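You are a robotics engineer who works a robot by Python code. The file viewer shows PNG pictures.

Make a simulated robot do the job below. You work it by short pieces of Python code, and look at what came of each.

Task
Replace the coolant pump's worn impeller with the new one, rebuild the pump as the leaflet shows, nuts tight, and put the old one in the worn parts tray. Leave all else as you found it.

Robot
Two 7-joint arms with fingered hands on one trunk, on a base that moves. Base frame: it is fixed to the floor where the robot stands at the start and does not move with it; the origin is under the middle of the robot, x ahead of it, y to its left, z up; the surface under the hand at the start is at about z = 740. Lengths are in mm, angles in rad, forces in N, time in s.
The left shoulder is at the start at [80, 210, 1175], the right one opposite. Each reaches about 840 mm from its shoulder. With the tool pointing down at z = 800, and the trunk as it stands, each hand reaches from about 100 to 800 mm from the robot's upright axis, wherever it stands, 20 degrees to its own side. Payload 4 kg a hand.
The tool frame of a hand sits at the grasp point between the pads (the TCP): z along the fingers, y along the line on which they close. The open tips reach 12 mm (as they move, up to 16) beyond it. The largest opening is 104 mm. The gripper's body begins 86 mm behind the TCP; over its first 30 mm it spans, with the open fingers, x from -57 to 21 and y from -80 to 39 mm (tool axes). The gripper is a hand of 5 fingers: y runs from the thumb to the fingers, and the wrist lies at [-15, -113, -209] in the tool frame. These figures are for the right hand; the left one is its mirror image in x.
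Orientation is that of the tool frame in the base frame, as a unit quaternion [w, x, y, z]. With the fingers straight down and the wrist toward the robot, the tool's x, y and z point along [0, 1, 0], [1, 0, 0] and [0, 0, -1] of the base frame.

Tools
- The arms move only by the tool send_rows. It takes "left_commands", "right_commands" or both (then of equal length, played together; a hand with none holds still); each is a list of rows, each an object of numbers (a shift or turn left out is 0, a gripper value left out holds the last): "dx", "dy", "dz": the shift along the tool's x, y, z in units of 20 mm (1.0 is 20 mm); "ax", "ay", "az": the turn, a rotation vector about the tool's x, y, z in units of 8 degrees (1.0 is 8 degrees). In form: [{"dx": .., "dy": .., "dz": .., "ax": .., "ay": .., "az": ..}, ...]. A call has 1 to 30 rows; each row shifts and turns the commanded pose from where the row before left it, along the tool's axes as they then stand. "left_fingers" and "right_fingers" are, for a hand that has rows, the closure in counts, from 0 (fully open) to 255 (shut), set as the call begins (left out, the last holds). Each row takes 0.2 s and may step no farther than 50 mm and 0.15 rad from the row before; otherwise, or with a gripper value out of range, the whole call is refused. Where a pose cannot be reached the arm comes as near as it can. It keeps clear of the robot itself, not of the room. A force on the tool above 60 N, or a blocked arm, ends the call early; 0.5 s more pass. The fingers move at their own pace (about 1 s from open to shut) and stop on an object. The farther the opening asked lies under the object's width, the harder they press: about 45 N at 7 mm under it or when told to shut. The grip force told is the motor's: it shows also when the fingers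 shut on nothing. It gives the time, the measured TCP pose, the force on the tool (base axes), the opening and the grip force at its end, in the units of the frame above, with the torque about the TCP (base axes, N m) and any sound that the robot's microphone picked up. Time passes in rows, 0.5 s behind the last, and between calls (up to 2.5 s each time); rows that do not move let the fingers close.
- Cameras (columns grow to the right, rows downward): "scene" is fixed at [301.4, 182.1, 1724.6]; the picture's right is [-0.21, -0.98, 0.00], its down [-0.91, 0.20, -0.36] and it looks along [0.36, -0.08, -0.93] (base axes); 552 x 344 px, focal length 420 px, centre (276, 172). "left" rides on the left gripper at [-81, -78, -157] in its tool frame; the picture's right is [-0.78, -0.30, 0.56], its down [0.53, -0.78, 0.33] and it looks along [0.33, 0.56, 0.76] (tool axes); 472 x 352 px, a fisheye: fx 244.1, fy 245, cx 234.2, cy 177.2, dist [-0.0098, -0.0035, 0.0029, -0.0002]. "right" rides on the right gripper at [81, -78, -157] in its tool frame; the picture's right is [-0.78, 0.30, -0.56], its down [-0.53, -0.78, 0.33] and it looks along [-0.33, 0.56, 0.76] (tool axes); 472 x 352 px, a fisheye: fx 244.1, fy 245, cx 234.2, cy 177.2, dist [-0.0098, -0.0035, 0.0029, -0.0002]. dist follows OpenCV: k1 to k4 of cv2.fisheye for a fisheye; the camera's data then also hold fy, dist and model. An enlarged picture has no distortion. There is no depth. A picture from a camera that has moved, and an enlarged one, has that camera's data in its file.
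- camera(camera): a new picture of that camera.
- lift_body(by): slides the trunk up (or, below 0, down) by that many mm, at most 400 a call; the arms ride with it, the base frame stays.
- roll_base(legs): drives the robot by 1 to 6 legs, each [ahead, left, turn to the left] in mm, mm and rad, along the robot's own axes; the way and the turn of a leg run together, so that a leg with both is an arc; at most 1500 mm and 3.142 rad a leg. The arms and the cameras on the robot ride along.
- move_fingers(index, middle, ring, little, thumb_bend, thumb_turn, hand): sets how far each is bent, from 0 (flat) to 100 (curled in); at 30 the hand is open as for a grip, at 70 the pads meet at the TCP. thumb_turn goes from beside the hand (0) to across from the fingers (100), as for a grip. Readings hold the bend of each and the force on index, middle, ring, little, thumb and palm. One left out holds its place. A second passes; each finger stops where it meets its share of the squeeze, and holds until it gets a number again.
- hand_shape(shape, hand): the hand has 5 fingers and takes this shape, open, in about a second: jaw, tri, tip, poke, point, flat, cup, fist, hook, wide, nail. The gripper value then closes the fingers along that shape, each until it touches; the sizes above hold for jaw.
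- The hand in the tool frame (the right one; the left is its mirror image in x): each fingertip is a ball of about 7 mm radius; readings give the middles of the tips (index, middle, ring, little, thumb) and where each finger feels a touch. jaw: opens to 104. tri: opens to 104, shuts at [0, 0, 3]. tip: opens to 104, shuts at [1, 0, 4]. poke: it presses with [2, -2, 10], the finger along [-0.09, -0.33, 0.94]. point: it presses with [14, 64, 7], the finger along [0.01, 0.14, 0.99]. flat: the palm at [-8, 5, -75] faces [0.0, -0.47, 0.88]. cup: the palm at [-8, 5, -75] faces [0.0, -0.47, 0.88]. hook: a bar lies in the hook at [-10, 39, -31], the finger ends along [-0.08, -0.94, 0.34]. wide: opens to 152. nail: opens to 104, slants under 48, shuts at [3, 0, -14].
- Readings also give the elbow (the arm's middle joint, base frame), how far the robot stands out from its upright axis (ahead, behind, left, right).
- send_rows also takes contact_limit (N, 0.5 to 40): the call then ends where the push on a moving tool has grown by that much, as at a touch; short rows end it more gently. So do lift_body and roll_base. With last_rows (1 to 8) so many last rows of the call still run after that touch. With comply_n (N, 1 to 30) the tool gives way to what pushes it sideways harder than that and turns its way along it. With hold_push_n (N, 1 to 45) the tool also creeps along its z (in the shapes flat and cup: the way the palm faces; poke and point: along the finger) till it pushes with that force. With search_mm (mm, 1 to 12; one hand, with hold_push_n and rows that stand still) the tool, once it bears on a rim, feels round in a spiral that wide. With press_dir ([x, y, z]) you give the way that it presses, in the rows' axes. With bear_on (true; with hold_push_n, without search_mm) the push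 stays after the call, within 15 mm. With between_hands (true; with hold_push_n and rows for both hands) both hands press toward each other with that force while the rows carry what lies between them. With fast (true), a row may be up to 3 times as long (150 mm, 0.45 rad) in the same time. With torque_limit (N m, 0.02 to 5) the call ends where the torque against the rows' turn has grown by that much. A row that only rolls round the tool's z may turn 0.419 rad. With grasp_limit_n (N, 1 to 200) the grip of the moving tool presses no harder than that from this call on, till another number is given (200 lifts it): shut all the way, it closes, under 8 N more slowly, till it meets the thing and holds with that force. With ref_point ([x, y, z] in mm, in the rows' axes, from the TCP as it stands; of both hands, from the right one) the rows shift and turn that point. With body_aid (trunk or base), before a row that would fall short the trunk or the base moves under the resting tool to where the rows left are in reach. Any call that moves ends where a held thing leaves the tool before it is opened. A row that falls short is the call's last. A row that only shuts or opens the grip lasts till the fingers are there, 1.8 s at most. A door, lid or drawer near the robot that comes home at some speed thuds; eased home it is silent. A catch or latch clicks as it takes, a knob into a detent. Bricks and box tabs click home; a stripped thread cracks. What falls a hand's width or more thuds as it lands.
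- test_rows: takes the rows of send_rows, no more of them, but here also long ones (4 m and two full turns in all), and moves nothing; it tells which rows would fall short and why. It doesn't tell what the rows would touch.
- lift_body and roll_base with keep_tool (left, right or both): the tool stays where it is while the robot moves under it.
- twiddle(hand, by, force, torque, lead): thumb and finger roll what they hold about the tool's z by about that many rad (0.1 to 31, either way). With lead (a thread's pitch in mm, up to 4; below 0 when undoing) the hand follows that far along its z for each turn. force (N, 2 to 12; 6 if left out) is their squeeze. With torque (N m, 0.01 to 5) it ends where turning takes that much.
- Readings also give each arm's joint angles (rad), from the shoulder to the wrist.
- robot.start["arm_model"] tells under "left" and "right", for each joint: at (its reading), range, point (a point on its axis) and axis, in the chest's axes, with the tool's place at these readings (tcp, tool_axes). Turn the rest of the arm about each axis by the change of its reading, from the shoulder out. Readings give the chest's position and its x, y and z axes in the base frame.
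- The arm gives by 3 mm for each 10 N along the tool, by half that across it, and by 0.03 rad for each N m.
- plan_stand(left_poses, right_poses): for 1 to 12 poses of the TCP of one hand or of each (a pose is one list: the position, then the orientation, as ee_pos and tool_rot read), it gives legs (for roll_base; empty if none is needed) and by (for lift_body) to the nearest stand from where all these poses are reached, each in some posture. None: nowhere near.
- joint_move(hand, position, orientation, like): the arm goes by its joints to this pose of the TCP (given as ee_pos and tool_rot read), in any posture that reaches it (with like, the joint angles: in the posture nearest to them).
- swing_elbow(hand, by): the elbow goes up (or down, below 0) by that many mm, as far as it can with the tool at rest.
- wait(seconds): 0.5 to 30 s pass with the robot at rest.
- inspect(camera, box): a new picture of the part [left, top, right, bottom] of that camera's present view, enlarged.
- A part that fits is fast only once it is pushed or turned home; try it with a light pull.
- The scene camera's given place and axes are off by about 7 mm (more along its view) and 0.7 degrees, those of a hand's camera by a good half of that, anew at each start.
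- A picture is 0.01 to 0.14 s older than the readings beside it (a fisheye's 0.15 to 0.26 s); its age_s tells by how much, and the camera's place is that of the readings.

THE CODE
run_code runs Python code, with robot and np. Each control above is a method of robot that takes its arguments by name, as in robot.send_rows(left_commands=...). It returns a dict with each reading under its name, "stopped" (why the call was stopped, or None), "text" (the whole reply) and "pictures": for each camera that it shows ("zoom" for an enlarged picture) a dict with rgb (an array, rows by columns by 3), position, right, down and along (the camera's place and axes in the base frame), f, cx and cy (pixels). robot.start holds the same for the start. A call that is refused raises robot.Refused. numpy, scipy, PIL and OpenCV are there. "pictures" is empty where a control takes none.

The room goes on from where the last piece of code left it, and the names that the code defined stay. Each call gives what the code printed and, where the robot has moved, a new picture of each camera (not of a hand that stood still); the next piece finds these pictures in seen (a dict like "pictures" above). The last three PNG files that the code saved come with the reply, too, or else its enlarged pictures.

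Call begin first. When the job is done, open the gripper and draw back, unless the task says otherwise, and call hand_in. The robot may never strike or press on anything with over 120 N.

Request:
begin()

```text
The code runs in /workdir/runs/start0.
time_s: 0.0
left_ee_pos: [465.5, 341.3, 1107.9]
left_tool_rot: [0.0, 0.707, 0.707, -0.001]
left_wrist_force: [-0.7, 0.6, 0.6]
left_torque: [0.04, 0.0, -0.01]
left_width: 103.7
left_grip_force: 0.1
left_shape: jaw
left_bend: [30.0, 30.0, 30.0, 30.0, 30.0, 97.0]
left_finger forces: [0.0, 0.0, 0.1, 0.0, 0.0, 0.0]
left_fingertips: [[-5.9, 57.8, 3.0], [11.3, 58.7, 3.5], [29.3, 60.3, 0.0], [43.4, 57.3, -18.9], [-0.4, -58.9, 2.2]]
left_joint angles: [0.956, 1.223, -0.536, 1.819, 0.972, -2.014, 0.271]
left_elbow: [228.9, 440.9, 1057.1]
right_ee_pos: [592.6, -65.9, 1096.9]
right_tool_rot: [0.0, 0.707, 0.707, -0.002]
right_wrist_force: [0.8, 0.0, -0.4]
right_torque: [0.03, 0.0, 0.01]
right_width: 103.3
right_grip_force: 0.0
right_shape: jaw
right_bend: [30.0, 30.0, 30.0, 30.0, 30.0, 97.0]
right_finger forces: [0.0, 0.0, 0.0, 0.0, 0.0, 0.0]
right_fingertips: [[5.9, 58.2, 2.7], [-10.1, 58.9, 4.1], [-27.9, 59.0, 0.0], [-43.2, 56.9, -19.2], [0.3, -60.0, 2.0]]
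right_joint angles: [-0.393, 1.19, 0.119, 1.384, -0.318, -1.92, 0.103]
right_elbow: [330.8, -101.1, 1045.8]
trunk travel left (down, up): [-550.0, 290.0]
robot x, y, heading: [-0.6, 1.9, 0.004]
stands out: [669.0, 270.0, 514.0, 293.0]
chest position: [2.3, 1.5, 1175.2]
chest axes: [[1.0, 0.0, -0.0029], [0.0, 1.0, -0.0012], [0.0029, 0.0012, 1.0]]
at 0 s; pictures: scene, right, left
```

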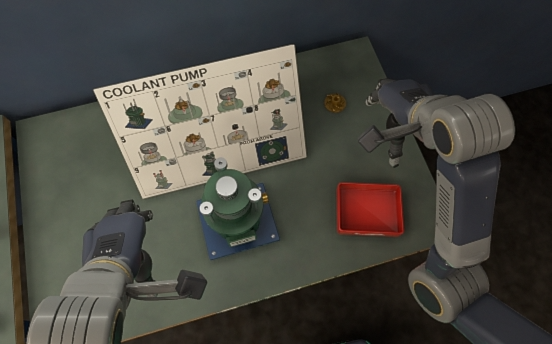

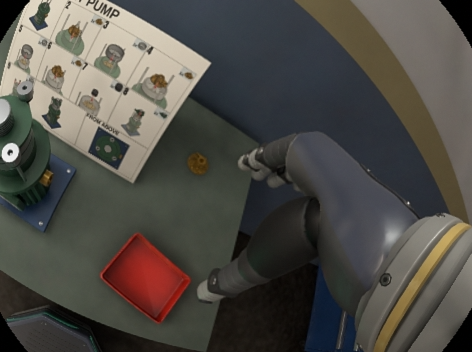

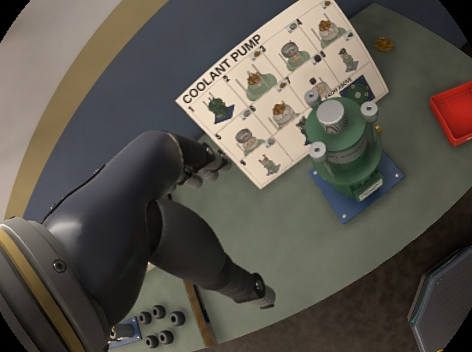

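```python
import time
from PIL import Image
def save(p, name, s=1):
    im = Image.fromarray(np.asarray(p['rgb']).astype(np.uint8))
    if s!=1: im = im.resize((int(im.width*s), int(im.height*s)), Image.LANCZOS)
    im.save(name)
r = robot.inspect(camera='scene', box=[90,40,310,200])
print(r['text'])
p=r['pictures']['zoom']; print({k:(v if k!='rgb' else v.shape) for k,v in p.items()})
print(robot.start.keys())
print(robot.start['arm_model'])
```

```text
2.15 times; it has an f, cx and cy of its own
{'position': array([ 301.4,  182.1, 1724.6]), 'right': array([-0.2117, -0.9773,  0.    ]), 'down': array([-0.9104,  0.1972, -0.3638]), 'along': array([ 0.3556, -0.077 , -0.9315]), 'f': 904.0, 'cx': 439.4, 'cy': 283.8, 'age_s': 0.09, 'rgb': (344, 552, 3)}
dict_keys(['stopped', 'text', 'time_s', 'left_ee_pos', 'left_tool_rot', 'left_wrist_force', 'left_torque', 'left_width', 'left_grip_force', 'left_shape', 'left_bend', 'left_finger forces', 'left_fingertips', 'left_joint angles', 'left_elbow', 'right_ee_pos', 'right_tool_rot', 'right_wrist_force', 'right_torque', 'right_width', 'right_grip_force', 'right_shape', 'right_bend', 'right_finger forces', 'right_fingertips', 'right_joint angles', 'right_elbow', 'trunk travel left (down, up)', 'robot x, y, heading', 'stands out', 'chest position', 'chest axes', 'pictures', 'arm_model'])
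{'left': {'at': [0.95661, 1.22278, -0.53634, 1.81898, 0.97215, -2.01481, 0.27122], 'range': [[-1.8675, 1.8675], [-1.15192, 2.16421], [-2.56563, 2.56563], [0.03491, 2.56563], [-2.86234, 2.86234], [-2.00713, 2.00713], [-3.00197, 3.00197]], 'point': [[76.4, 208.5, 70.6], [76.6, 208.5, 0.6], [125.5, 277.7, -29.9], [227.8, 440.2, -117.2], [256.0, 402.3, -31.3], [344.3, 352.7, 145.8], [386.6, 352.8, 90.1]], 'axis': [[-0.0029, -0.0012, 1.0], [0.8172, -0.5764, 0.0016], [-0.5428, -0.7686, 0.3386], [0.6033, -0.6373, -0.4794], [-0.433, 0.2431, -0.868], [-0.2133, -0.9632, -0.1633], [-0.6049, -0.0011, 0.7963]], 'slides': [False, False, False, False, False, False, False], 'tcp': [458.6, 338.0, -63.0], 'tool_axes': [[-0.0001, 1.0, 0.0013], [1.0, 0.0001, 0.0039], [0.0039, 0.0013, -1.0]]}, 'right': {'at': [-0.39218, 1.19066, 0.11886, 1.38387, -0.31695, -1.92056, 0.10263], 'range': [[-1.8675, 1.8675], [-1.15192, 2.16421], [-2.56563, 2.56563], [0.03491, 2.56563], [-2.86234, 2.86234], [-2.00713, 2.00713], [-3.00197, 3.00197]], 'point': [[76.4, -211.5, 70.1], [76.6, -211.5, 0.1], [154.0, -179.5, -33.1], [326.7, -105.5, -128.9], [362.7, -103.2, -37.7], [472.1, -83.7, 133.4], [514.5, -83.6, 77.7]], 'axis': [[0.0029, 0.0012, -1.0], [0.3822, -0.9241, 0.0], [0.8592, 0.3553, -0.3682], [0.3391, -0.9343, -0.1103], [0.5361, 0.0955, 0.8387], [0.0813, -0.9948, 0.0614], [0.6056, 0.0004, -0.7958]], 'slides': [False, False, False, False, False, False, False], 'tcp': [586.6, -68.5, -75.3], 'tool_axes': [[0.0003, 1.0, 0.0007], [1.0, -0.0003, 0.0047], [0.0047, 0.0007, -1.0]]}}
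at 0 s; pictures: 002_zoom.png
```

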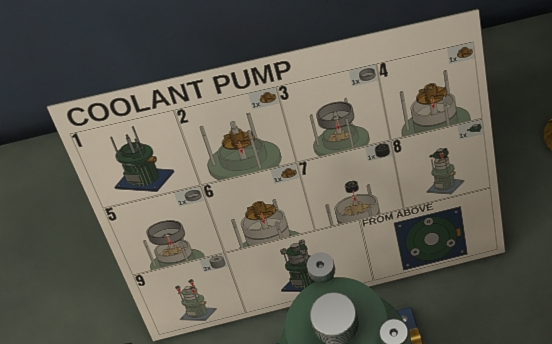

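```python
def insp(cam, box, name=None, s=1):
    r = robot.inspect(camera=cam, box=[int(b) for b in box])
    p = r['pictures']['zoom']
    if name: save(p, name, s)
    return p
insp('scene',[100,75,205,140],'a.png',2)
insp('scene',[200,55,305,120],'b.png',2)
insp('scene',[115,125,220,200],'c.png',2)
```

```text
at 0 s; pictures: a.png, b.png, c.png
```

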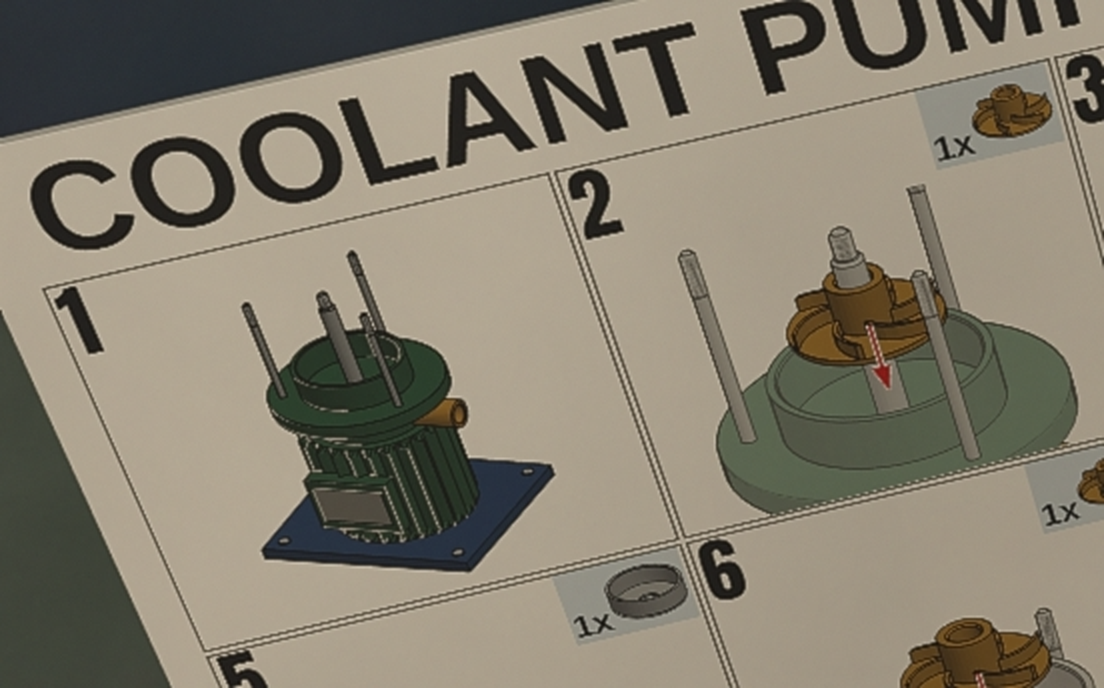

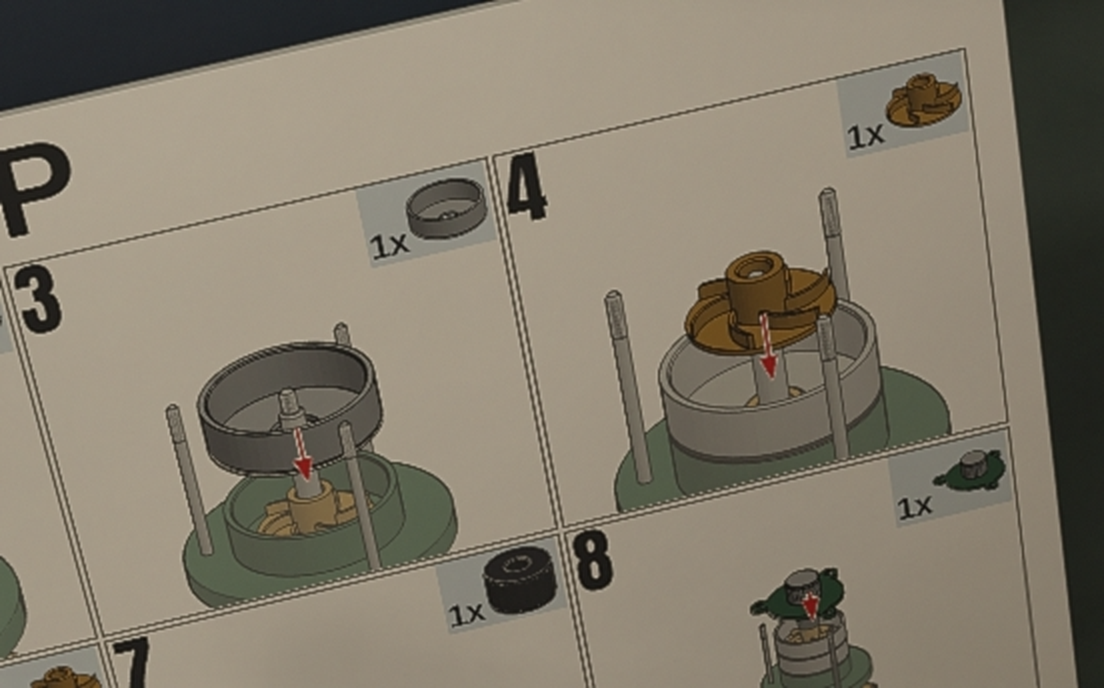

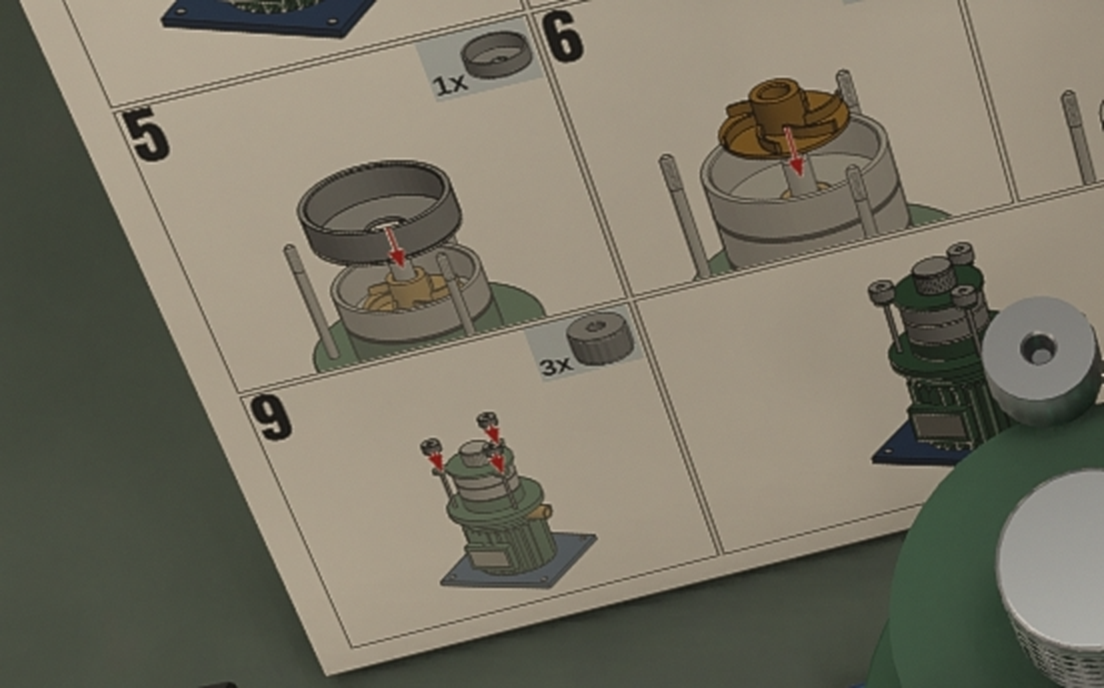

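```python
insp('scene',[205,105,310,175],'a.png',2)
insp('scene',[170,150,310,265],'b.png',2)
insp('left',[290,80,410,230],'c.png',2)
```

```text
at 0 s; pictures: a.png, b.png, c.png
```

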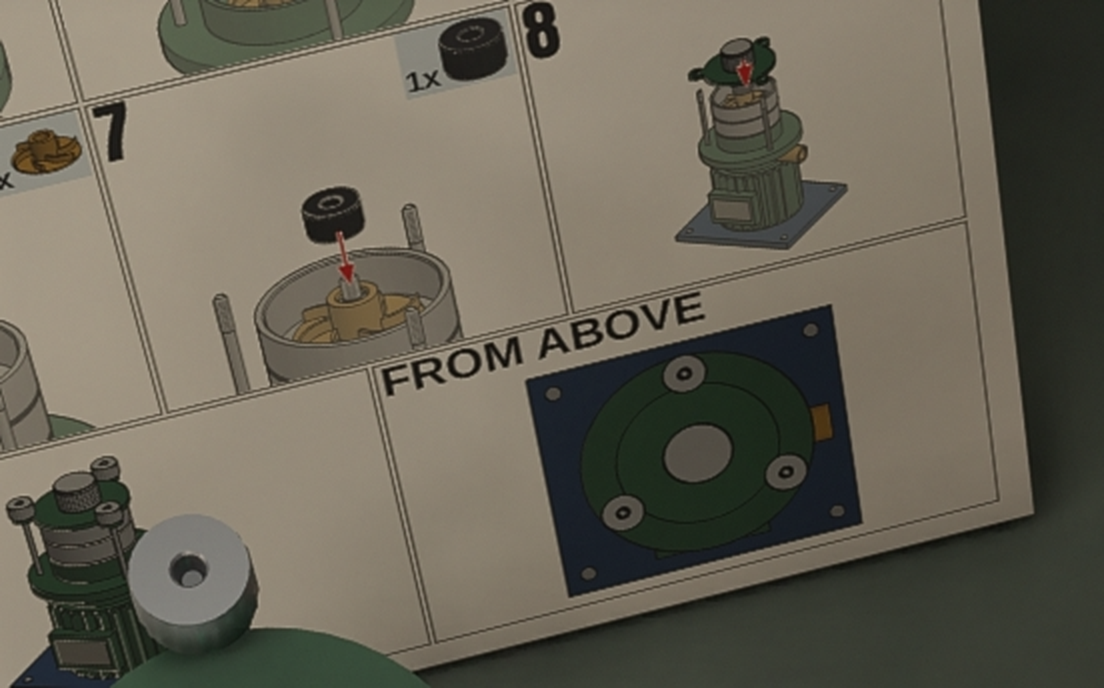

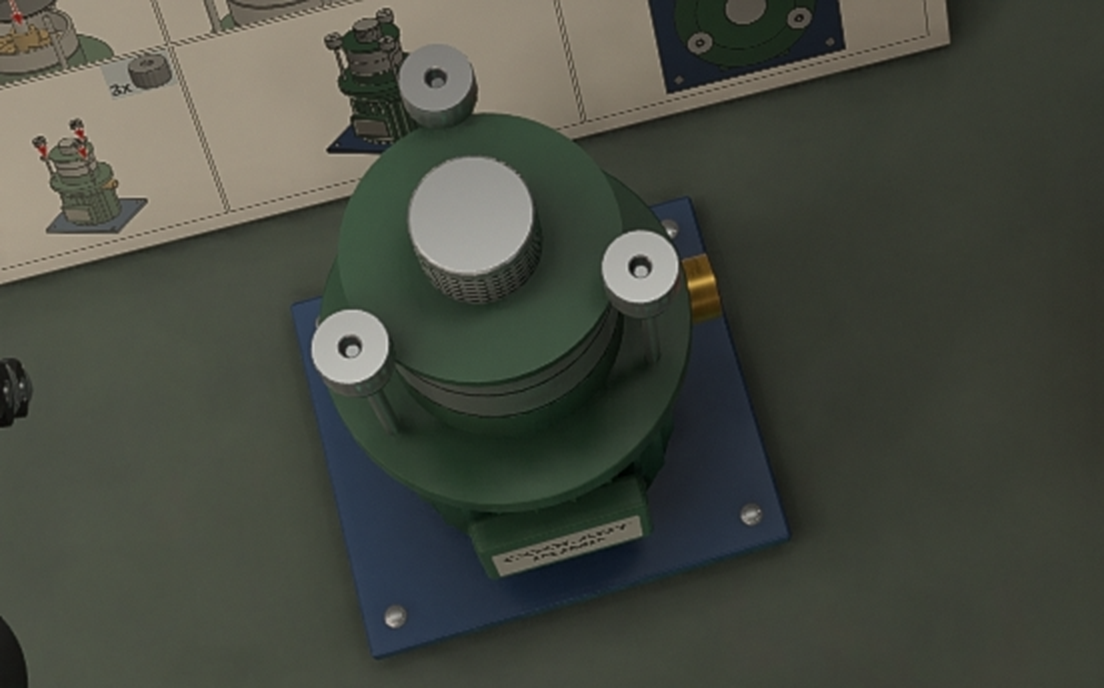

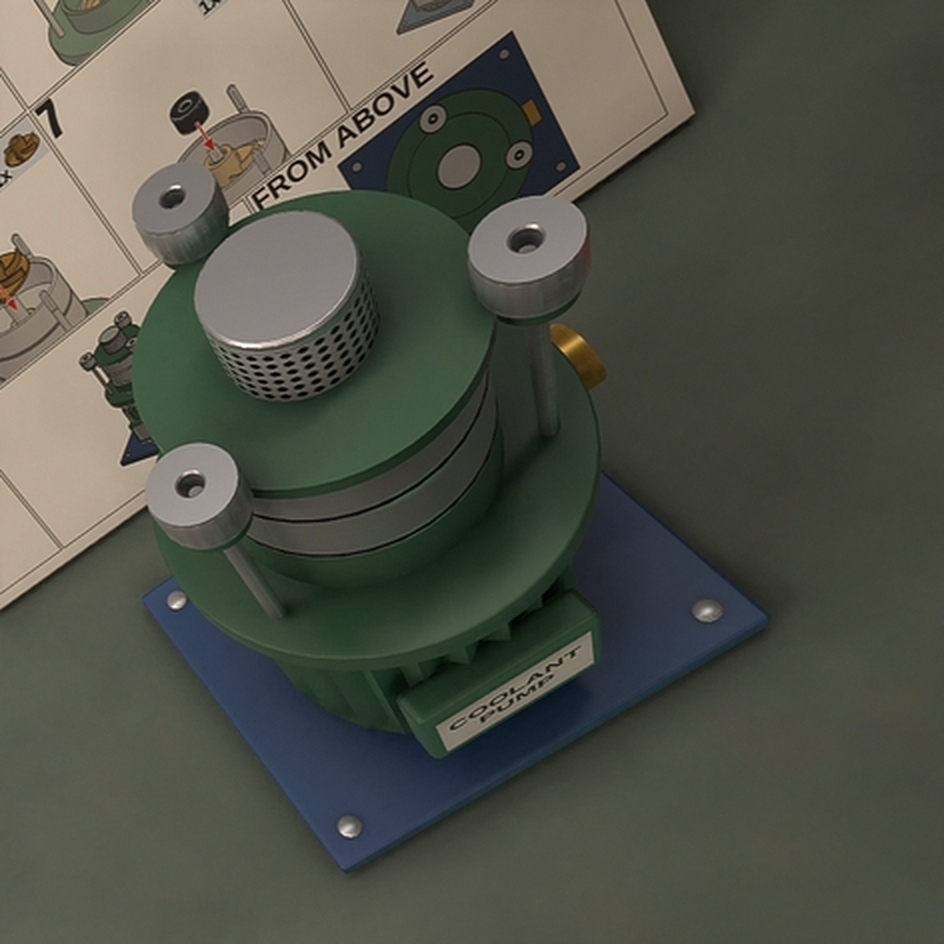

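```python
insp('scene',[305,80,365,125],'a.png',2)
insp('scene',[320,165,420,250],'b.png',2)
insp('right',[0,70,110,240],'c.png',2)
```

```text
at 0 s; pictures: a.png, b.png, c.png
```

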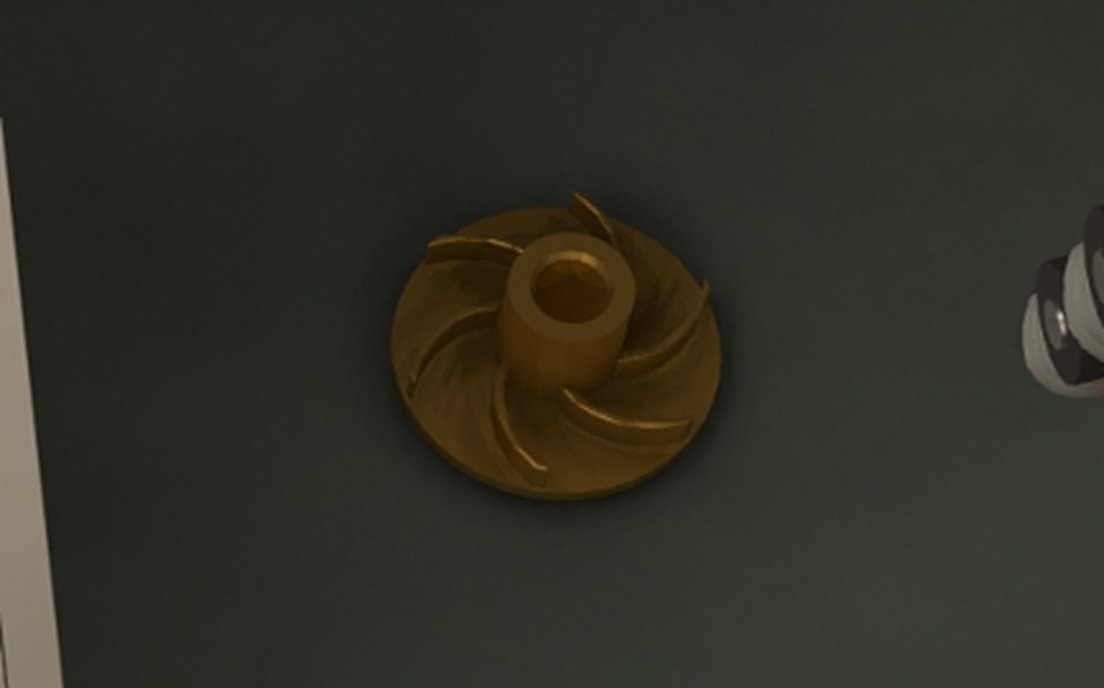

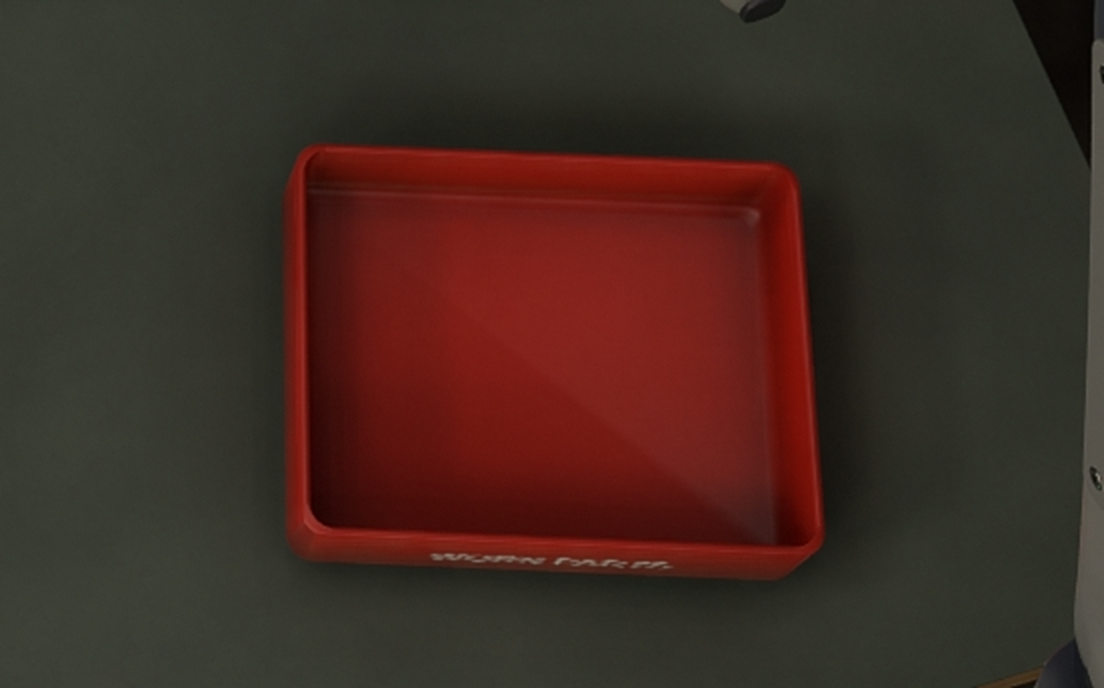

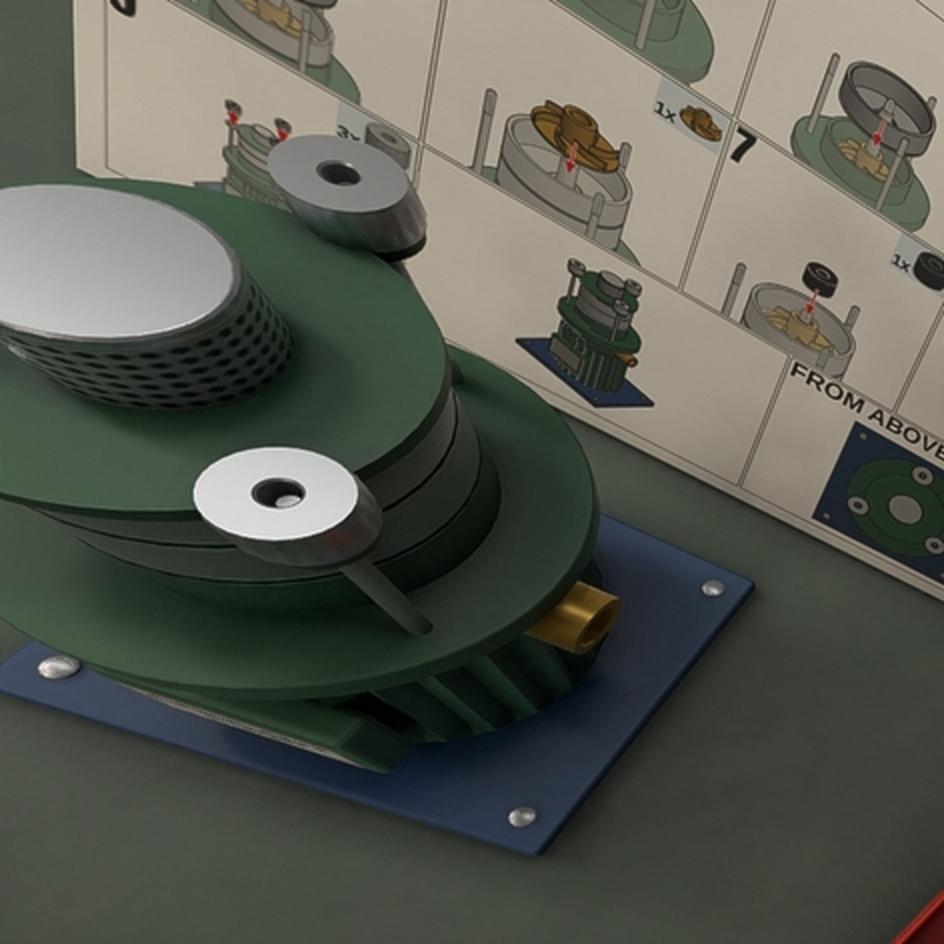

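```python
lib = r'''
import numpy as np, cv2, time, pickle
from PIL import Image, ImageDraw
from scipy.spatial.transform import Rotation as Rot
from scipy.optimize import least_squares
np.set_printoptions(precision=2, suppress=True, linewidth=160)
def q2R(q): 
    q=np.asarray(q,float); return Rot.from_quat([q[1],q[2],q[3],q[0]]).as_matrix()
def R2q(R):
    q=Rot.from_matrix(R).as_quat(); return [float(q[3]),float(q[0]),float(q[1]),float(q[2])]
def rv(v): return Rot.from_rotvec(np.asarray(v,float)).as_matrix()
def Rz(a): return rv([0,0,a])
DOWN=np.array([[0,1,0],[1,0,0],[0,0,-1.]]).T
def camR(p): 
    M=np.array([p['right'],p['down'],p['along']],float).T
    u,s,vt=np.linalg.svd(M); return u@vt
def isfish(p): return 'dist' in p and p['dist'] is not None
def ray(p,u,v):
    if isfish(p):
        K=np.array([[p['f'],0,p['cx']],[0,p.get('fy',p['f']),p['cy']],[0,0,1.]])
        x,y=cv2.fisheye.undistortPoints(np.array([[[u,v]]],float),K,np.array(p['dist'],float))[0,0]
    else:
        x=(u-p['cx'])/p['f']; y=(v-p['cy'])/p.get('fy',p['f'])
    d=camR(p)@np.array([x,y,1.]); return np.array(p['position'],float), d/np.linalg.norm(d)
def proj(p,X):
    X=np.atleast_2d(np.asarray(X,float)); c=(X-np.array(p['position']))@camR(p)
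    if isfish(p):
        r=np.hypot(c[:,0],c[:,1])+1e-12; th=np.arctan2(r,c[:,2]); k=p['dist']
        td=th*(1+k[0]*th**2+k[1]*th**4+k[2]*th**6+k[3]*th**8)
        return np.c_[p['cx']+p['f']*td*c[:,0]/r, p['cy']+p.get('fy',p['f'])*td*c[:,1]/r]
    return np.c_[p['cx']+p['f']*c[:,0]/c[:,2], p['cy']+p.get('fy',p['f'])*c[:,1]/c[:,2]]
def onz(p,u,v,z):
    o,d=ray(p,u,v); return o+d*(z-o[2])/d[2]
def tri(rays):
    A=np.zeros((3,3)); b=np.zeros(3)
    for o,d in rays:
        M=np.eye(3)-np.outer(d,d); A+=M; b+=M@o
    X=np.linalg.solve(A,b)
    return X,[float(np.round(np.linalg.norm((np.eye(3)-np.outer(d,d))@(X-o)),2)) for o,d in rays]
def save(p, name, s=1):
    im = Image.fromarray(np.asarray(p['rgb'] if isinstance(p,dict) else p).astype(np.uint8))
    if s!=1: im = im.resize((int(im.width*s), int(im.height*s)), Image.LANCZOS)
    im.save(name)
'''
open('lib.py','w').write(lib); exec(lib)
for k,p in robot.start['pictures'].items(): print(k,{a:b for a,b in p.items() if a!='rgb'})
ps=insp('scene',[170,150,310,265]); pl=insp('left',[290,80,410,230]); pr=insp('right',[0,70,110,240])
for p in (ps,pl,pr): print({a:(b if a!='rgb' else b.shape) for a,b in p.items()})
pts={'A':[(436,77),(172,196),(339,172)],'B':[(640,266),(526,238),(278,493)],'C':[(349,346),(191,484),None],
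 'boltFR':[(751,514),(707,610),(522,816)],'boltFL':[(395,616),(349,827),(58,667)]}
for k,v in pts.items():
    rays=[ray(p,uv[0]/2,uv[1]/2) for p,uv in zip((ps,pl,pr),v) if uv]
    print(k,tri(rays))
```

```text
scene {'position': array([ 301.4,  182.1, 1724.6]), 'right': array([-0.21, -0.98,  0.  ]), 'down': array([-0.91,  0.2 , -0.36]), 'along': array([ 0.36, -0.08, -0.93]), 'f': 420.4, 'cx': 276.0, 'cy': 172.0, 'age_s': 0.09}
right {'position': array([ 513.9,   17.1, 1253.3]), 'right': array([ 0.3 , -0.78,  0.56]), 'down': array([-0.78, -0.53, -0.33]), 'along': array([ 0.56, -0.34, -0.76]), 'f': 244.1, 'cx': 234.2, 'cy': 177.2, 'fy': 245.0, 'dist': array([-0.01, -0.  ,  0.  , -0.  ]), 'model': 'fisheye', 'age_s': 0.178}
left {'position': array([ 386.2,  259.1, 1265.7]), 'right': array([-0.3 , -0.78, -0.56]), 'down': array([-0.78,  0.53, -0.33]), 'along': array([ 0.55,  0.33, -0.76]), 'f': 244.1, 'cx': 234.2, 'cy': 177.2, 'fy': 245.0, 'dist': array([-0.01, -0.  ,  0.  , -0.  ]), 'model': 'fisheye', 'age_s': 0.219}
{'position': array([ 301.4,  182.1, 1724.6]), 'right': array([-0.21, -0.98,  0.  ]), 'down': array([-0.91,  0.2 , -0.36]), 'along': array([ 0.36, -0.08, -0.93]), 'f': 1257.7, 'cx': 383.7, 'cy': 65.8, 'age_s': 0.09, 'rgb': (344, 552, 3)}
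{'position': array([ 386.2,  259.1, 1265.7]), 'right': array([-0.3 , -0.78, -0.56]), 'down': array([-0.78,  0.53, -0.33]), 'along': array([ 0.55,  0.33, -0.76]), 'f': 592.5, 'cx': -116.1, 'cy': 311.4, 'age_s': 0.219, 'rgb': (472, 472, 3)}
{'position': array([ 513.9,   17.1, 1253.3]), 'right': array([ 0.3 , -0.78,  0.56]), 'down': array([-0.78, -0.53, -0.33]), 'along': array([ 0.56, -0.34, -0.76]), 'f': 407.6, 'cx': 686.6, 'cy': 306.6, 'age_s': 0.178, 'rgb': (472, 472, 3)}
A (array([635.85, 217.86, 978.16]), [8.33, 2.53, 6.04])
B (array([559.51, 165.84, 976.8 ]), [8.39, 3.32, 5.92])
C (array([ 532.01,  257.47, 1015.87]), [0.01, 0.01])
boltFR (array([526.73, 138.33, 742.84]), [8.36, 4.55, 6.27])
boltFL (array([516.86, 284.48, 738.01]), [7.11, 3.9, 5.67])
at 0 s; pictures: 012_zoom.png, 013_zoom.png, 014_zoom.png
```

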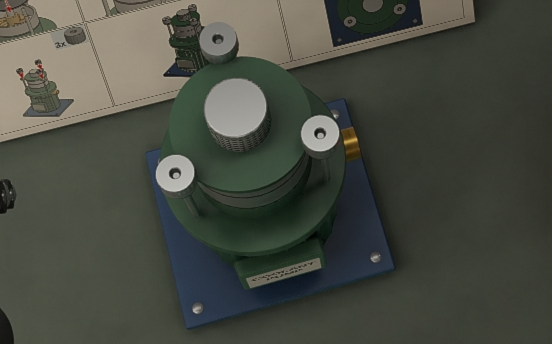

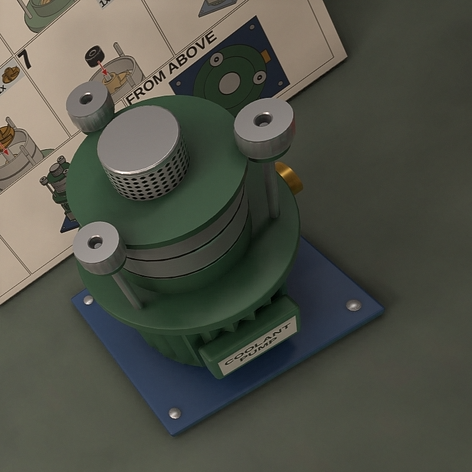

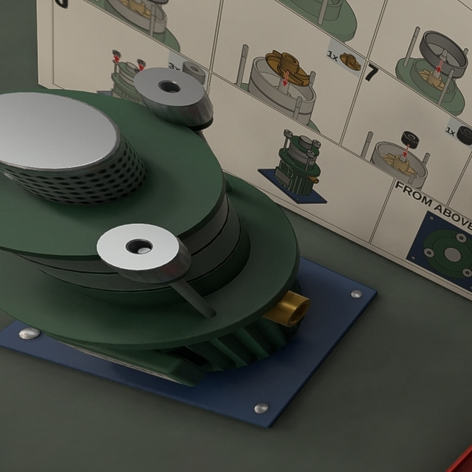

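```python
lib2 = r'''
AM=robot.start['arm_model']
def fk(hand,q):
    m=AM[hand]; Rr=np.eye(3); t=np.zeros(3); pts=[]
    for i in range(7):
        a=np.array(m['axis'][i]); a/=np.linalg.norm(a); p=np.array(m['point'][i])
        pts.append(Rr@p+t)
        Ri=rv(a*(q[i]-m['at'][i])); ti=p-Ri@p
        t=Rr@ti+t; Rr=Rr@Ri
    return Rr@np.array(m['tcp'])+t, Rr@np.array(m['tool_axes']).T, pts
def ik(hand,pos,R,chest,q0,w=0.02):
    lo,hi=np.array(AM[hand]['range']).T
    mid=(lo+hi)/2; half=(hi-lo)/2
    def f(q):
        p,Rr,_=fk(hand,q)
        return np.r_[(p+chest-pos), 300*Rot.from_matrix(Rr@R.T).as_rotvec(), w*100*((q-mid)/half)**4]
    s=least_squares(f,np.clip(q0,lo+1e-3,hi-1e-3),bounds=(lo,hi))
    return s.x, np.linalg.norm(s.fun[:6]), np.min(np.minimum(s.x-lo,hi-s.x))
'''
open('lib2.py','w').write(lib2); exec(lib2)
S=robot.start['pictures']['scene']
for n,uv in dict(farR=(372,37),farL=(17,120),frontL=(150,329),frontR=(405,257),edgeR=(430,160),leafL=(143,197),leafR=(304,158),imp=(335,103),tray0=(338,184),tray2=(403,236)).items(): print(n,onz(S,*uv,738))
Lp=robot.start['pictures']['left']; Rp=robot.start['pictures']['right']
print('leaf top L',tri([ray(S,94,89),ray(Lp,175,98)]))
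print('leaf top R',tri([ray(S,295,45),ray(Rp,211,63)]))
print('leaf bot R',tri([ray(S,304,158),ray(Rp,134,182),ray(Lp,388,91)]))
for dz in (0,100,200,280):
    ch=np.array([2.3,1.5,1175.2+dz])
    for P in ([582,215,950],[582,215,1080],[540,420,750],[660,480,750],[520,30,750],[740,-100,750],[480,-110,770]):
        q,e,m=ik('left',np.array(P,float),DOWN,ch,np.array(AM['left']['at']))
        q2,e2,m2=ik('right',np.array(P,float),DOWN,ch,np.array(AM['right']['at']))
        print(dz,P,'L',q,round(e,1),round(m,2),' R',round(e2,1),round(m2,2))
```

```text
farR [1027.51 -258.14  738.  ]
farL [967.61 739.38 738.  ]
frontL [374.46 449.76 738.  ]
frontR [ 405.99 -148.75  738.  ]
edgeR [ 627.02 -289.89  738.  ]
leafL [682.75 434.59 738.  ]
leafR [700.37  22.56 738.  ]
imp [839.28 -96.91 738.  ]
tray0 [613.93 -43.65 738.  ]
tray2 [ 454.38 -160.04  738.  ]
leaf top L (array([ 812.75,  429.16, 1024.42]), [3.17, 3.17])
leaf top R (array([ 831.67,   25.22, 1025.9 ]), [3.36, 3.36])
leaf bot R (array([706.36,  17.79, 752.97]), [12.89, 10.82, 2.34])
0 [582, 215, 950] L [ 0.84  1.37 -1.43  1.6   0.93 -1.23  0.77] 0.0 0.78  R 0.0 0.52
0 [582, 215, 1080] L [ 0.8   1.63 -1.23  1.53  1.2  -1.42  0.71] 0.0 0.53  R 0.0 0.41
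0 [540, 420, 750] L [ 0.84  0.5  -0.41  1.23  0.49 -1.11 -0.5 ] 0.0 0.89  R 118.7 0.0
0 [660, 480, 750] L [ 0.61  1.07 -0.47  0.28  0.84 -0.78 -0.7 ] 0.1 0.24  R 216.8 0.0
0 [520, 30, 750] L [-0.79  0.34  0.43  1.43 -0.37 -1.14  0.39] 0.0 0.86  R 0.0 0.85
0 [740, -100, 750] L [-0.47  1.21 -1.29  0.03  0.78 -0.62  0.82] 52.6 0.0  R 0.2 0.1
0 [480, -110, 770] L [-0.97  0.52  0.24  1.25 -0.56 -1.27  0.76] 0.0 0.73  R 0.0 0.78
100 [582, 215, 950] L [ 0.84  0.99 -1.38  1.52  0.61 -1.17  0.64] 0.0 0.84  R 0.0 0.4
100 [582, 215, 1080] L [ 0.83  1.44 -1.4   1.6   1.01 -1.27  0.77] 0.0 0.72  R 0.0 0.52
100 [540, 420, 750] L [ 0.63  0.46 -0.1   0.91  0.48 -0.85 -0.75] 0.0 0.88  R 153.2 0.0
100 [660, 480, 750] L [ 0.56  1.02 -0.83  0.03  1.43 -0.51 -0.98] 29.8 0.0  R 249.9 0.0
100 [520, 30, 750] L [-0.58  0.29  0.15  1.13 -0.39 -0.86  0.59] 0.0 1.1  R 0.0 0.96
100 [740, -100, 750] L [-0.47  1.06 -1.38  0.03  0.73 -0.46  0.98] 90.7 0.0  R 37.2 0.0
100 [480, -110, 770] L [-0.78  0.47 -0.07  0.96 -0.51 -1.04  1.02] 0.0 0.93  R 0.0 1.1
200 [582, 215, 950] L [ 0.67  0.54 -0.95  1.34  0.26 -1.04  0.29] 0.0 0.97  R 5.3 0.0
200 [582, 215, 1080] L [ 0.84  1.13 -1.43  1.55  0.72 -1.18  0.71] 0.0 0.82  R 0.0 0.46
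200 [540, 420, 750] L [ 0.61  0.63 -0.17  0.3   0.88 -0.48 -1.15] 0.0 0.26  R 199.2 0.0
200 [660, 480, 750] L [ 0.55  0.88 -0.87  0.03  1.66 -0.35 -1.18] 82.4 0.0  R 293.0 0.0
200 [520, 30, 750] L [-0.48  0.39  0.03  0.66 -0.57 -0.53  0.88] 0.0 0.62  R 0.0 0.42
200 [740, -100, 750] L [-0.46  0.94 -1.45  0.03  0.59 -0.34  1.2 ] 141.5 0.0  R 91.2 0.0
200 [480, -110, 770] L [-0.76  0.6  -0.19  0.44 -0.63 -0.72  1.36] 0.0 0.4  R 0.0 1.03
280 [582, 215, 950] L [ 0.46  0.42 -0.64  1.1   0.16 -0.81  0.15] 0.0 1.07  R 34.7 0.0
280 [582, 215, 1080] L [ 0.79  0.74 -1.2   1.44  0.41 -1.13  0.47] 0.0 0.87  R 0.1 0.23
280 [540, 420, 750] L [ 0.57  0.67 -0.35  0.03  1.57 -0.3  -1.68] 45.2 0.0  R 243.0 0.0
280 [660, 480, 750] L [ 0.54  0.79 -0.79  0.03  1.78 -0.26 -1.4 ] 132.7 0.0  R 333.8 0.0
280 [520, 30, 750] L [-0.44  0.62 -0.91  0.03 -0.52 -0.28  1.79] 17.9 0.0  R 35.4 0.0
280 [740, -100, 750] L [-0.45  0.86 -1.47  0.03  0.42 -0.28  1.4 ] 189.5 0.0  R 142.2 0.0
280 [480, -110, 770] L [-0.78  0.71 -1.13  0.03 -0.03 -0.49  1.79] 33.8 0.0  R 0.0 0.55
at 0 s; pictures: none, as the robot has not moved
```

```python
lib3 = r'''
LAST={'r':robot.start}
def upd(r):
    LAST['r']=r; return r
def pose(hand,r=None):
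    r=r or LAST['r']; return np.array(r[hand+'_ee_pos'],float), q2R(r[hand+'_tool_rot'])
def brief(r,hand,extra=''):
    p,R=pose(hand,r); e=Rot.from_matrix(R@DOWN.T).as_rotvec()
    print(f"{extra} t={r['time_s']} {hand} p={p} rot={np.degrees(e)} F={np.array(r[hand+'_wrist_force'])} T={np.array(r[hand+'_torque'])} w={r[hand+'_width']} g={r[hand+'_grip_force']} ff={r.get(hand+'_finger forces')} stop={r['stopped']}", ('SOUND: '+str([ (k,r[k]) for k in r if 'sound' in k.lower()])) if any('sound' in k.lower() for k in r) else '')
def mkrows(p0,R0,p1,R1,step=30,astep=0.12,n=None):
    w=Rot.from_matrix(R0.T@R1).as_rotvec()
    n=n or int(max(1,np.ceil(np.linalg.norm(p1-p0)/step),np.ceil(np.linalg.norm(w)/astep)))
    rows=[]; R=R0.copy(); d=(p1-p0)/n
    for i in range(n):
        t=R.T@d/20; a=w/n/np.radians(8)
        rows.append(dict(dx=float(t[0]),dy=float(t[1]),dz=float(t[2]),ax=float(a[0]),ay=float(a[1]),az=float(a[2])))
        R=R@rv(w/n)
    return rows
def send(hand,rows,fingers=None,**kw):
    a={hand+'_commands':rows}
    if fingers is not None: a[hand+'_fingers']=int(round(fingers))
    return upd(robot.send_rows(**a,**kw))
def goto(hand,p1,R1=None,step=30,astep=0.12,fingers=None,v=True,tail=0,**kw):
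    p0,R0=pose(hand); p1=np.array(p1,float); R1=R0 if R1 is None else R1
    rows=mkrows(p0,R0,p1,R1,step,astep)+[dict(dx=0)]*tail
    for i in range(0,len(rows),30):
        r=send(hand,rows[i:i+30],fingers,**kw)
        if r['stopped']: break
    if v: brief(r,hand)
    return r
def insp(cam, box, name=None, s=1):
    r = robot.inspect(camera=cam, box=[int(round(b)) for b in box])
    p = r['pictures']['zoom']
    if name: save(p, name, s)
    return p
def cam(c): return robot.camera(camera=c)['pictures'][c]
'''
open('lib3.py','w').write(lib3); exec(lib3)
r=robot.plan_stand(right_poses=[[835,-97,755]+R2q(DOWN),[835,-97,850]+R2q(DOWN)])
print(r['text'])
r=robot.plan_stand(right_poses=[[835,-97,755]+R2q(DOWN)],left_poses=[[582,215,950]+R2q(DOWN),[582,215,1080]+R2q(DOWN)])
print(r['text'])
insp('right',[0,280,140,352],'a.png',1.5)
insp('left',[380,220,472,352],'b.png',1.5)
r=upd(robot.hand_shape(shape='tip',hand='left')); print(r['text'])
```

```text
legs: [[225.0, 0.0, 0.0]]
by: 0.0
legs: [[225.0, 150.0, 0.0]]
by: 0.0
time_s: 0.9
left_ee_pos: [465.5, 341.7, 1108.1]
left_tool_rot: [-0.001, 0.707, 0.707, -0.002]
left_wrist_force: [0.6, -0.2, -0.4]
left_torque: [0.0, -0.02, 0.02]
left_width: 103.0
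left_grip_force: 0.1
left_shape: tip
left_bend: [31.0, 90.0, 92.0, 92.0, 30.0, 97.0]
left_finger forces: [0.0, 0.0, 0.1, 0.1, 0.0, 0.0]
left_fingertips: [[-1.0, 58.7, 2.2], [9.0, -4.5, -42.8], [25.2, -8.0, -50.0], [36.3, -9.8, -54.8], [-0.4, -58.9, 2.2]]
left_joint angles: [0.956, 1.223, -0.536, 1.817, 0.972, -2.016, 0.271]
left_elbow: [228.9, 440.9, 1057.1]
right_ee_pos: [592.3, -66.3, 1096.8]
right_tool_rot: [0.001, 0.707, 0.707, -0.003]
right_wrist_force: [0.9, 0.0, 0.4]
right_torque: [0.01, 0.0, 0.01]
right_width: 103.3
right_grip_force: 0.1
right_shape: jaw
right_bend: [30.0, 30.0, 30.0, 30.0, 30.0, 97.0]
right_finger forces: [0.0, 0.0, 0.0, 0.0, 0.0, 0.0]
right_fingertips: [[5.9, 58.2, 2.7], [-10.1, 58.9, 4.1], [-27.9, 59.0, 0.0], [-43.2, 56.9, -19.2], [0.3, -60.0, 2.0]]
right_joint angles: [-0.391, 1.19, 0.119, 1.384, -0.318, -1.922, 0.101]
right_elbow: [330.8, -101.1, 1045.8]
trunk travel left (down, up): [-550.0, 290.0]
robot x, y, heading: [-0.6, 1.9, 0.004]
stands out: [669.0, 270.0, 515.0, 293.0]
chest position: [2.2, 1.4, 1175.2]
chest axes: [[1.0, 0.0, -0.0028], [0.0, 1.0, -0.0012], [0.0028, 0.0012, 1.0]]
at 1 s; pictures: scene, a.png, b.png
```

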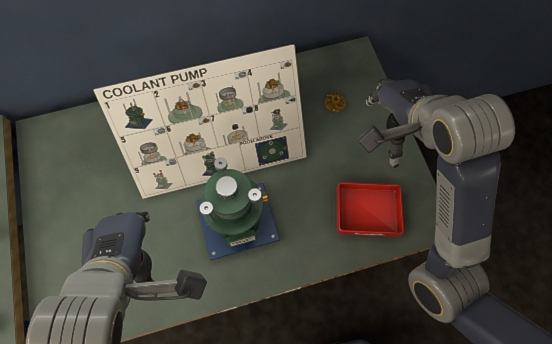

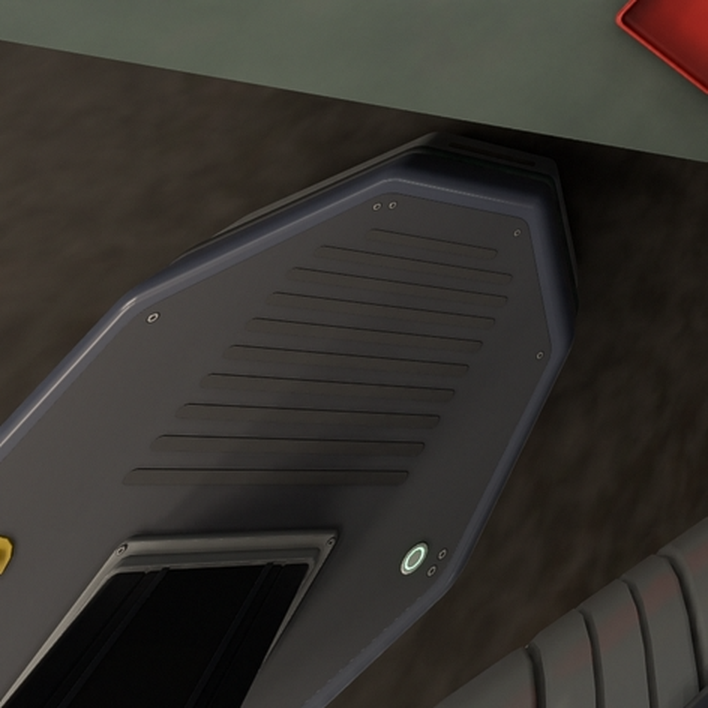

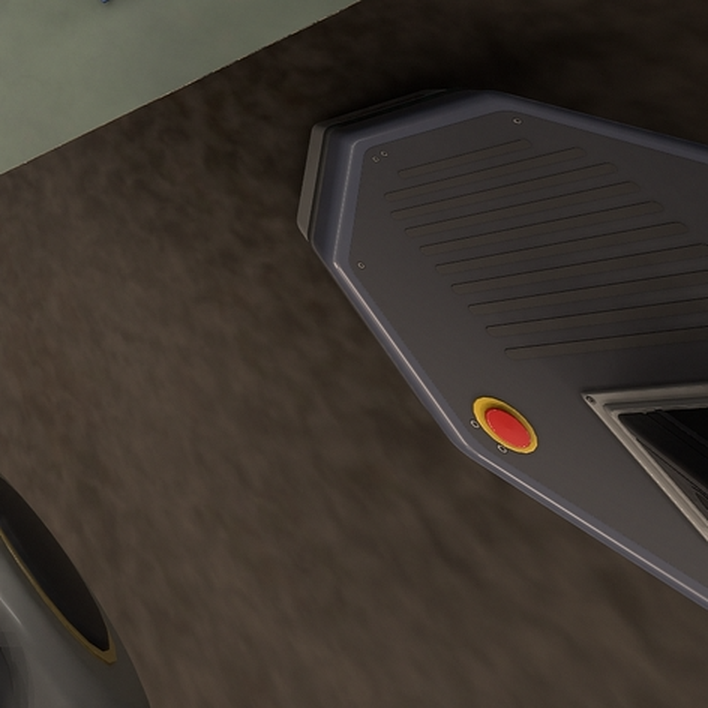

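```python
pa=insp('right',[0,280,140,352]); pb=insp('left',[380,220,472,352])
print('screw R',tri([ray(pa,517/1.5,232/1.5),ray(pb,517/1.5,120/1.5)]))
print('screw 2',tri([ray(pa,392/1.5,205/1.5),ray(pb,385/1.5,155/1.5)]), tri([ray(pa,377/1.5,207/1.5),ray(pb,376/1.5,159/1.5)]))
print('screw 3',tri([ray(pa,153/1.5,317/1.5),ray(pb,361/1.5,265/1.5)]))
for uv in [(440,132),(555,160)]: print([onz(pa,uv[0]/1.5,uv[1]/1.5,z) for z in (50,150)])
for uv in [(313,128),(300,232)]: print([onz(pb,uv[0]/1.5,uv[1]/1.5,z) for z in (50,150)])
for uv in [(0,40),(700,160)]: print('edge',onz(pa,uv[0]/1.5,uv[1]/1.5,738))
for uv in [(0,175),(360,0)]: print('edge',onz(pb,uv[0]/1.5,uv[1]/1.5,738))
```

```text
screw R (array([198.45, -96.93, 237.  ]), [5.12, 5.12])
screw 2 (array([198.49,  70.03, 228.  ]), [6.05, 6.05]) (array([195.97,  84.47, 230.95]), [4.82, 4.82])
screw 3 (array([ 76.95, 203.85, 229.89]), [5.59, 5.59])
[array([250.5 ,  90.42,  50.  ]), array([272.39,  84.31, 150.  ])]
[array([ 250.99, -107.05,   50.  ]), array([272.84, -96.75, 150.  ])]
[array([232.13, 104.72,  50.  ]), array([244.81, 117.46, 150.  ])]
[array([ 79.64, 247.76,  50.  ]), array([104.86, 248.73, 150.  ])]
edge [394.33 268.17 738.  ]
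edge [ 425.74 -152.87  738.  ]
edge [367.27 518.31 738.  ]
edge [400.51  88.55 738.  ]
at 1 s; pictures: 021_zoom.png, 022_zoom.png
```

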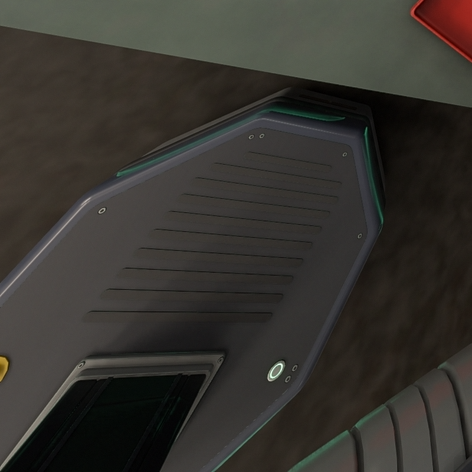

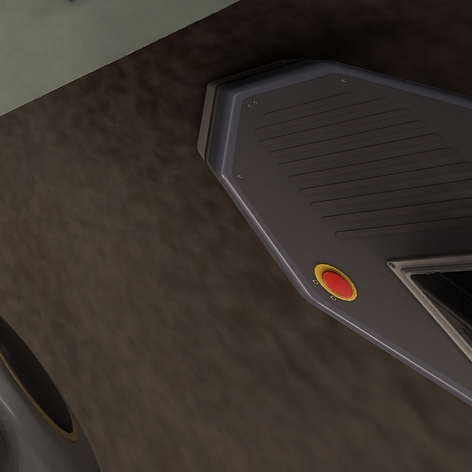

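```python
r=upd(robot.roll_base(legs=[[105,70,0]])); print(r['text'])
```

```text
time_s: 2.8
left_ee_pos: [568.4, 410.0, 1108.5]
left_tool_rot: [-0.001, 0.707, 0.707, -0.002]
left_wrist_force: [0.7, 0.8, -0.5]
left_torque: [-0.02, -0.04, 0.03]
left_width: 104.2
left_grip_force: 0.1
left_shape: tip
left_bend: [30.0, 93.0, 95.0, 96.0, 30.0, 97.0]
left_finger forces: [0.0, 0.1, 0.1, 0.0, 0.1, 0.1]
left_fingertips: [[0.2, 58.0, 2.3], [8.9, -3.7, -47.4], [25.1, -7.0, -55.2], [36.5, -8.5, -60.9], [-0.1, -60.4, 1.6]]
left_joint angles: [0.956, 1.223, -0.536, 1.82, 0.974, -2.016, 0.272]
left_elbow: [337.9, 509.2, 1057.2]
right_ee_pos: [696.6, 2.6, 1095.4]
right_tool_rot: [0.001, 0.707, 0.707, -0.003]
right_wrist_force: [0.6, -0.6, -0.6]
right_torque: [0.0, 0.01, 0.01]
right_width: 103.7
right_grip_force: 0.0
right_shape: jaw
right_bend: [30.0, 30.0, 30.0, 30.0, 30.0, 97.0]
right_finger forces: [0.0, 0.1, 0.1, 0.1, 0.1, 0.0]
right_fingertips: [[5.9, 58.2, 2.7], [-10.1, 58.9, 4.1], [-27.9, 59.0, 0.0], [-43.2, 56.9, -19.2], [0.3, -60.0, 2.0]]
right_joint angles: [-0.391, 1.19, 0.119, 1.386, -0.318, -1.923, 0.101]
right_elbow: [435.8, -34.8, 1044.8]
trunk travel left (down, up): [-550.0, 290.0]
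robot x, y, heading: [103.0, 69.0, -0.003]
stands out: [668.0, 270.0, 514.0, 293.0]
chest position: [107.5, 71.7, 1174.6]
chest axes: [[1.0, 0.0, -0.0028], [0.0, 1.0, -0.0013], [0.0028, 0.0013, 1.0]]
at 3 s; pictures: scene, right, left
```

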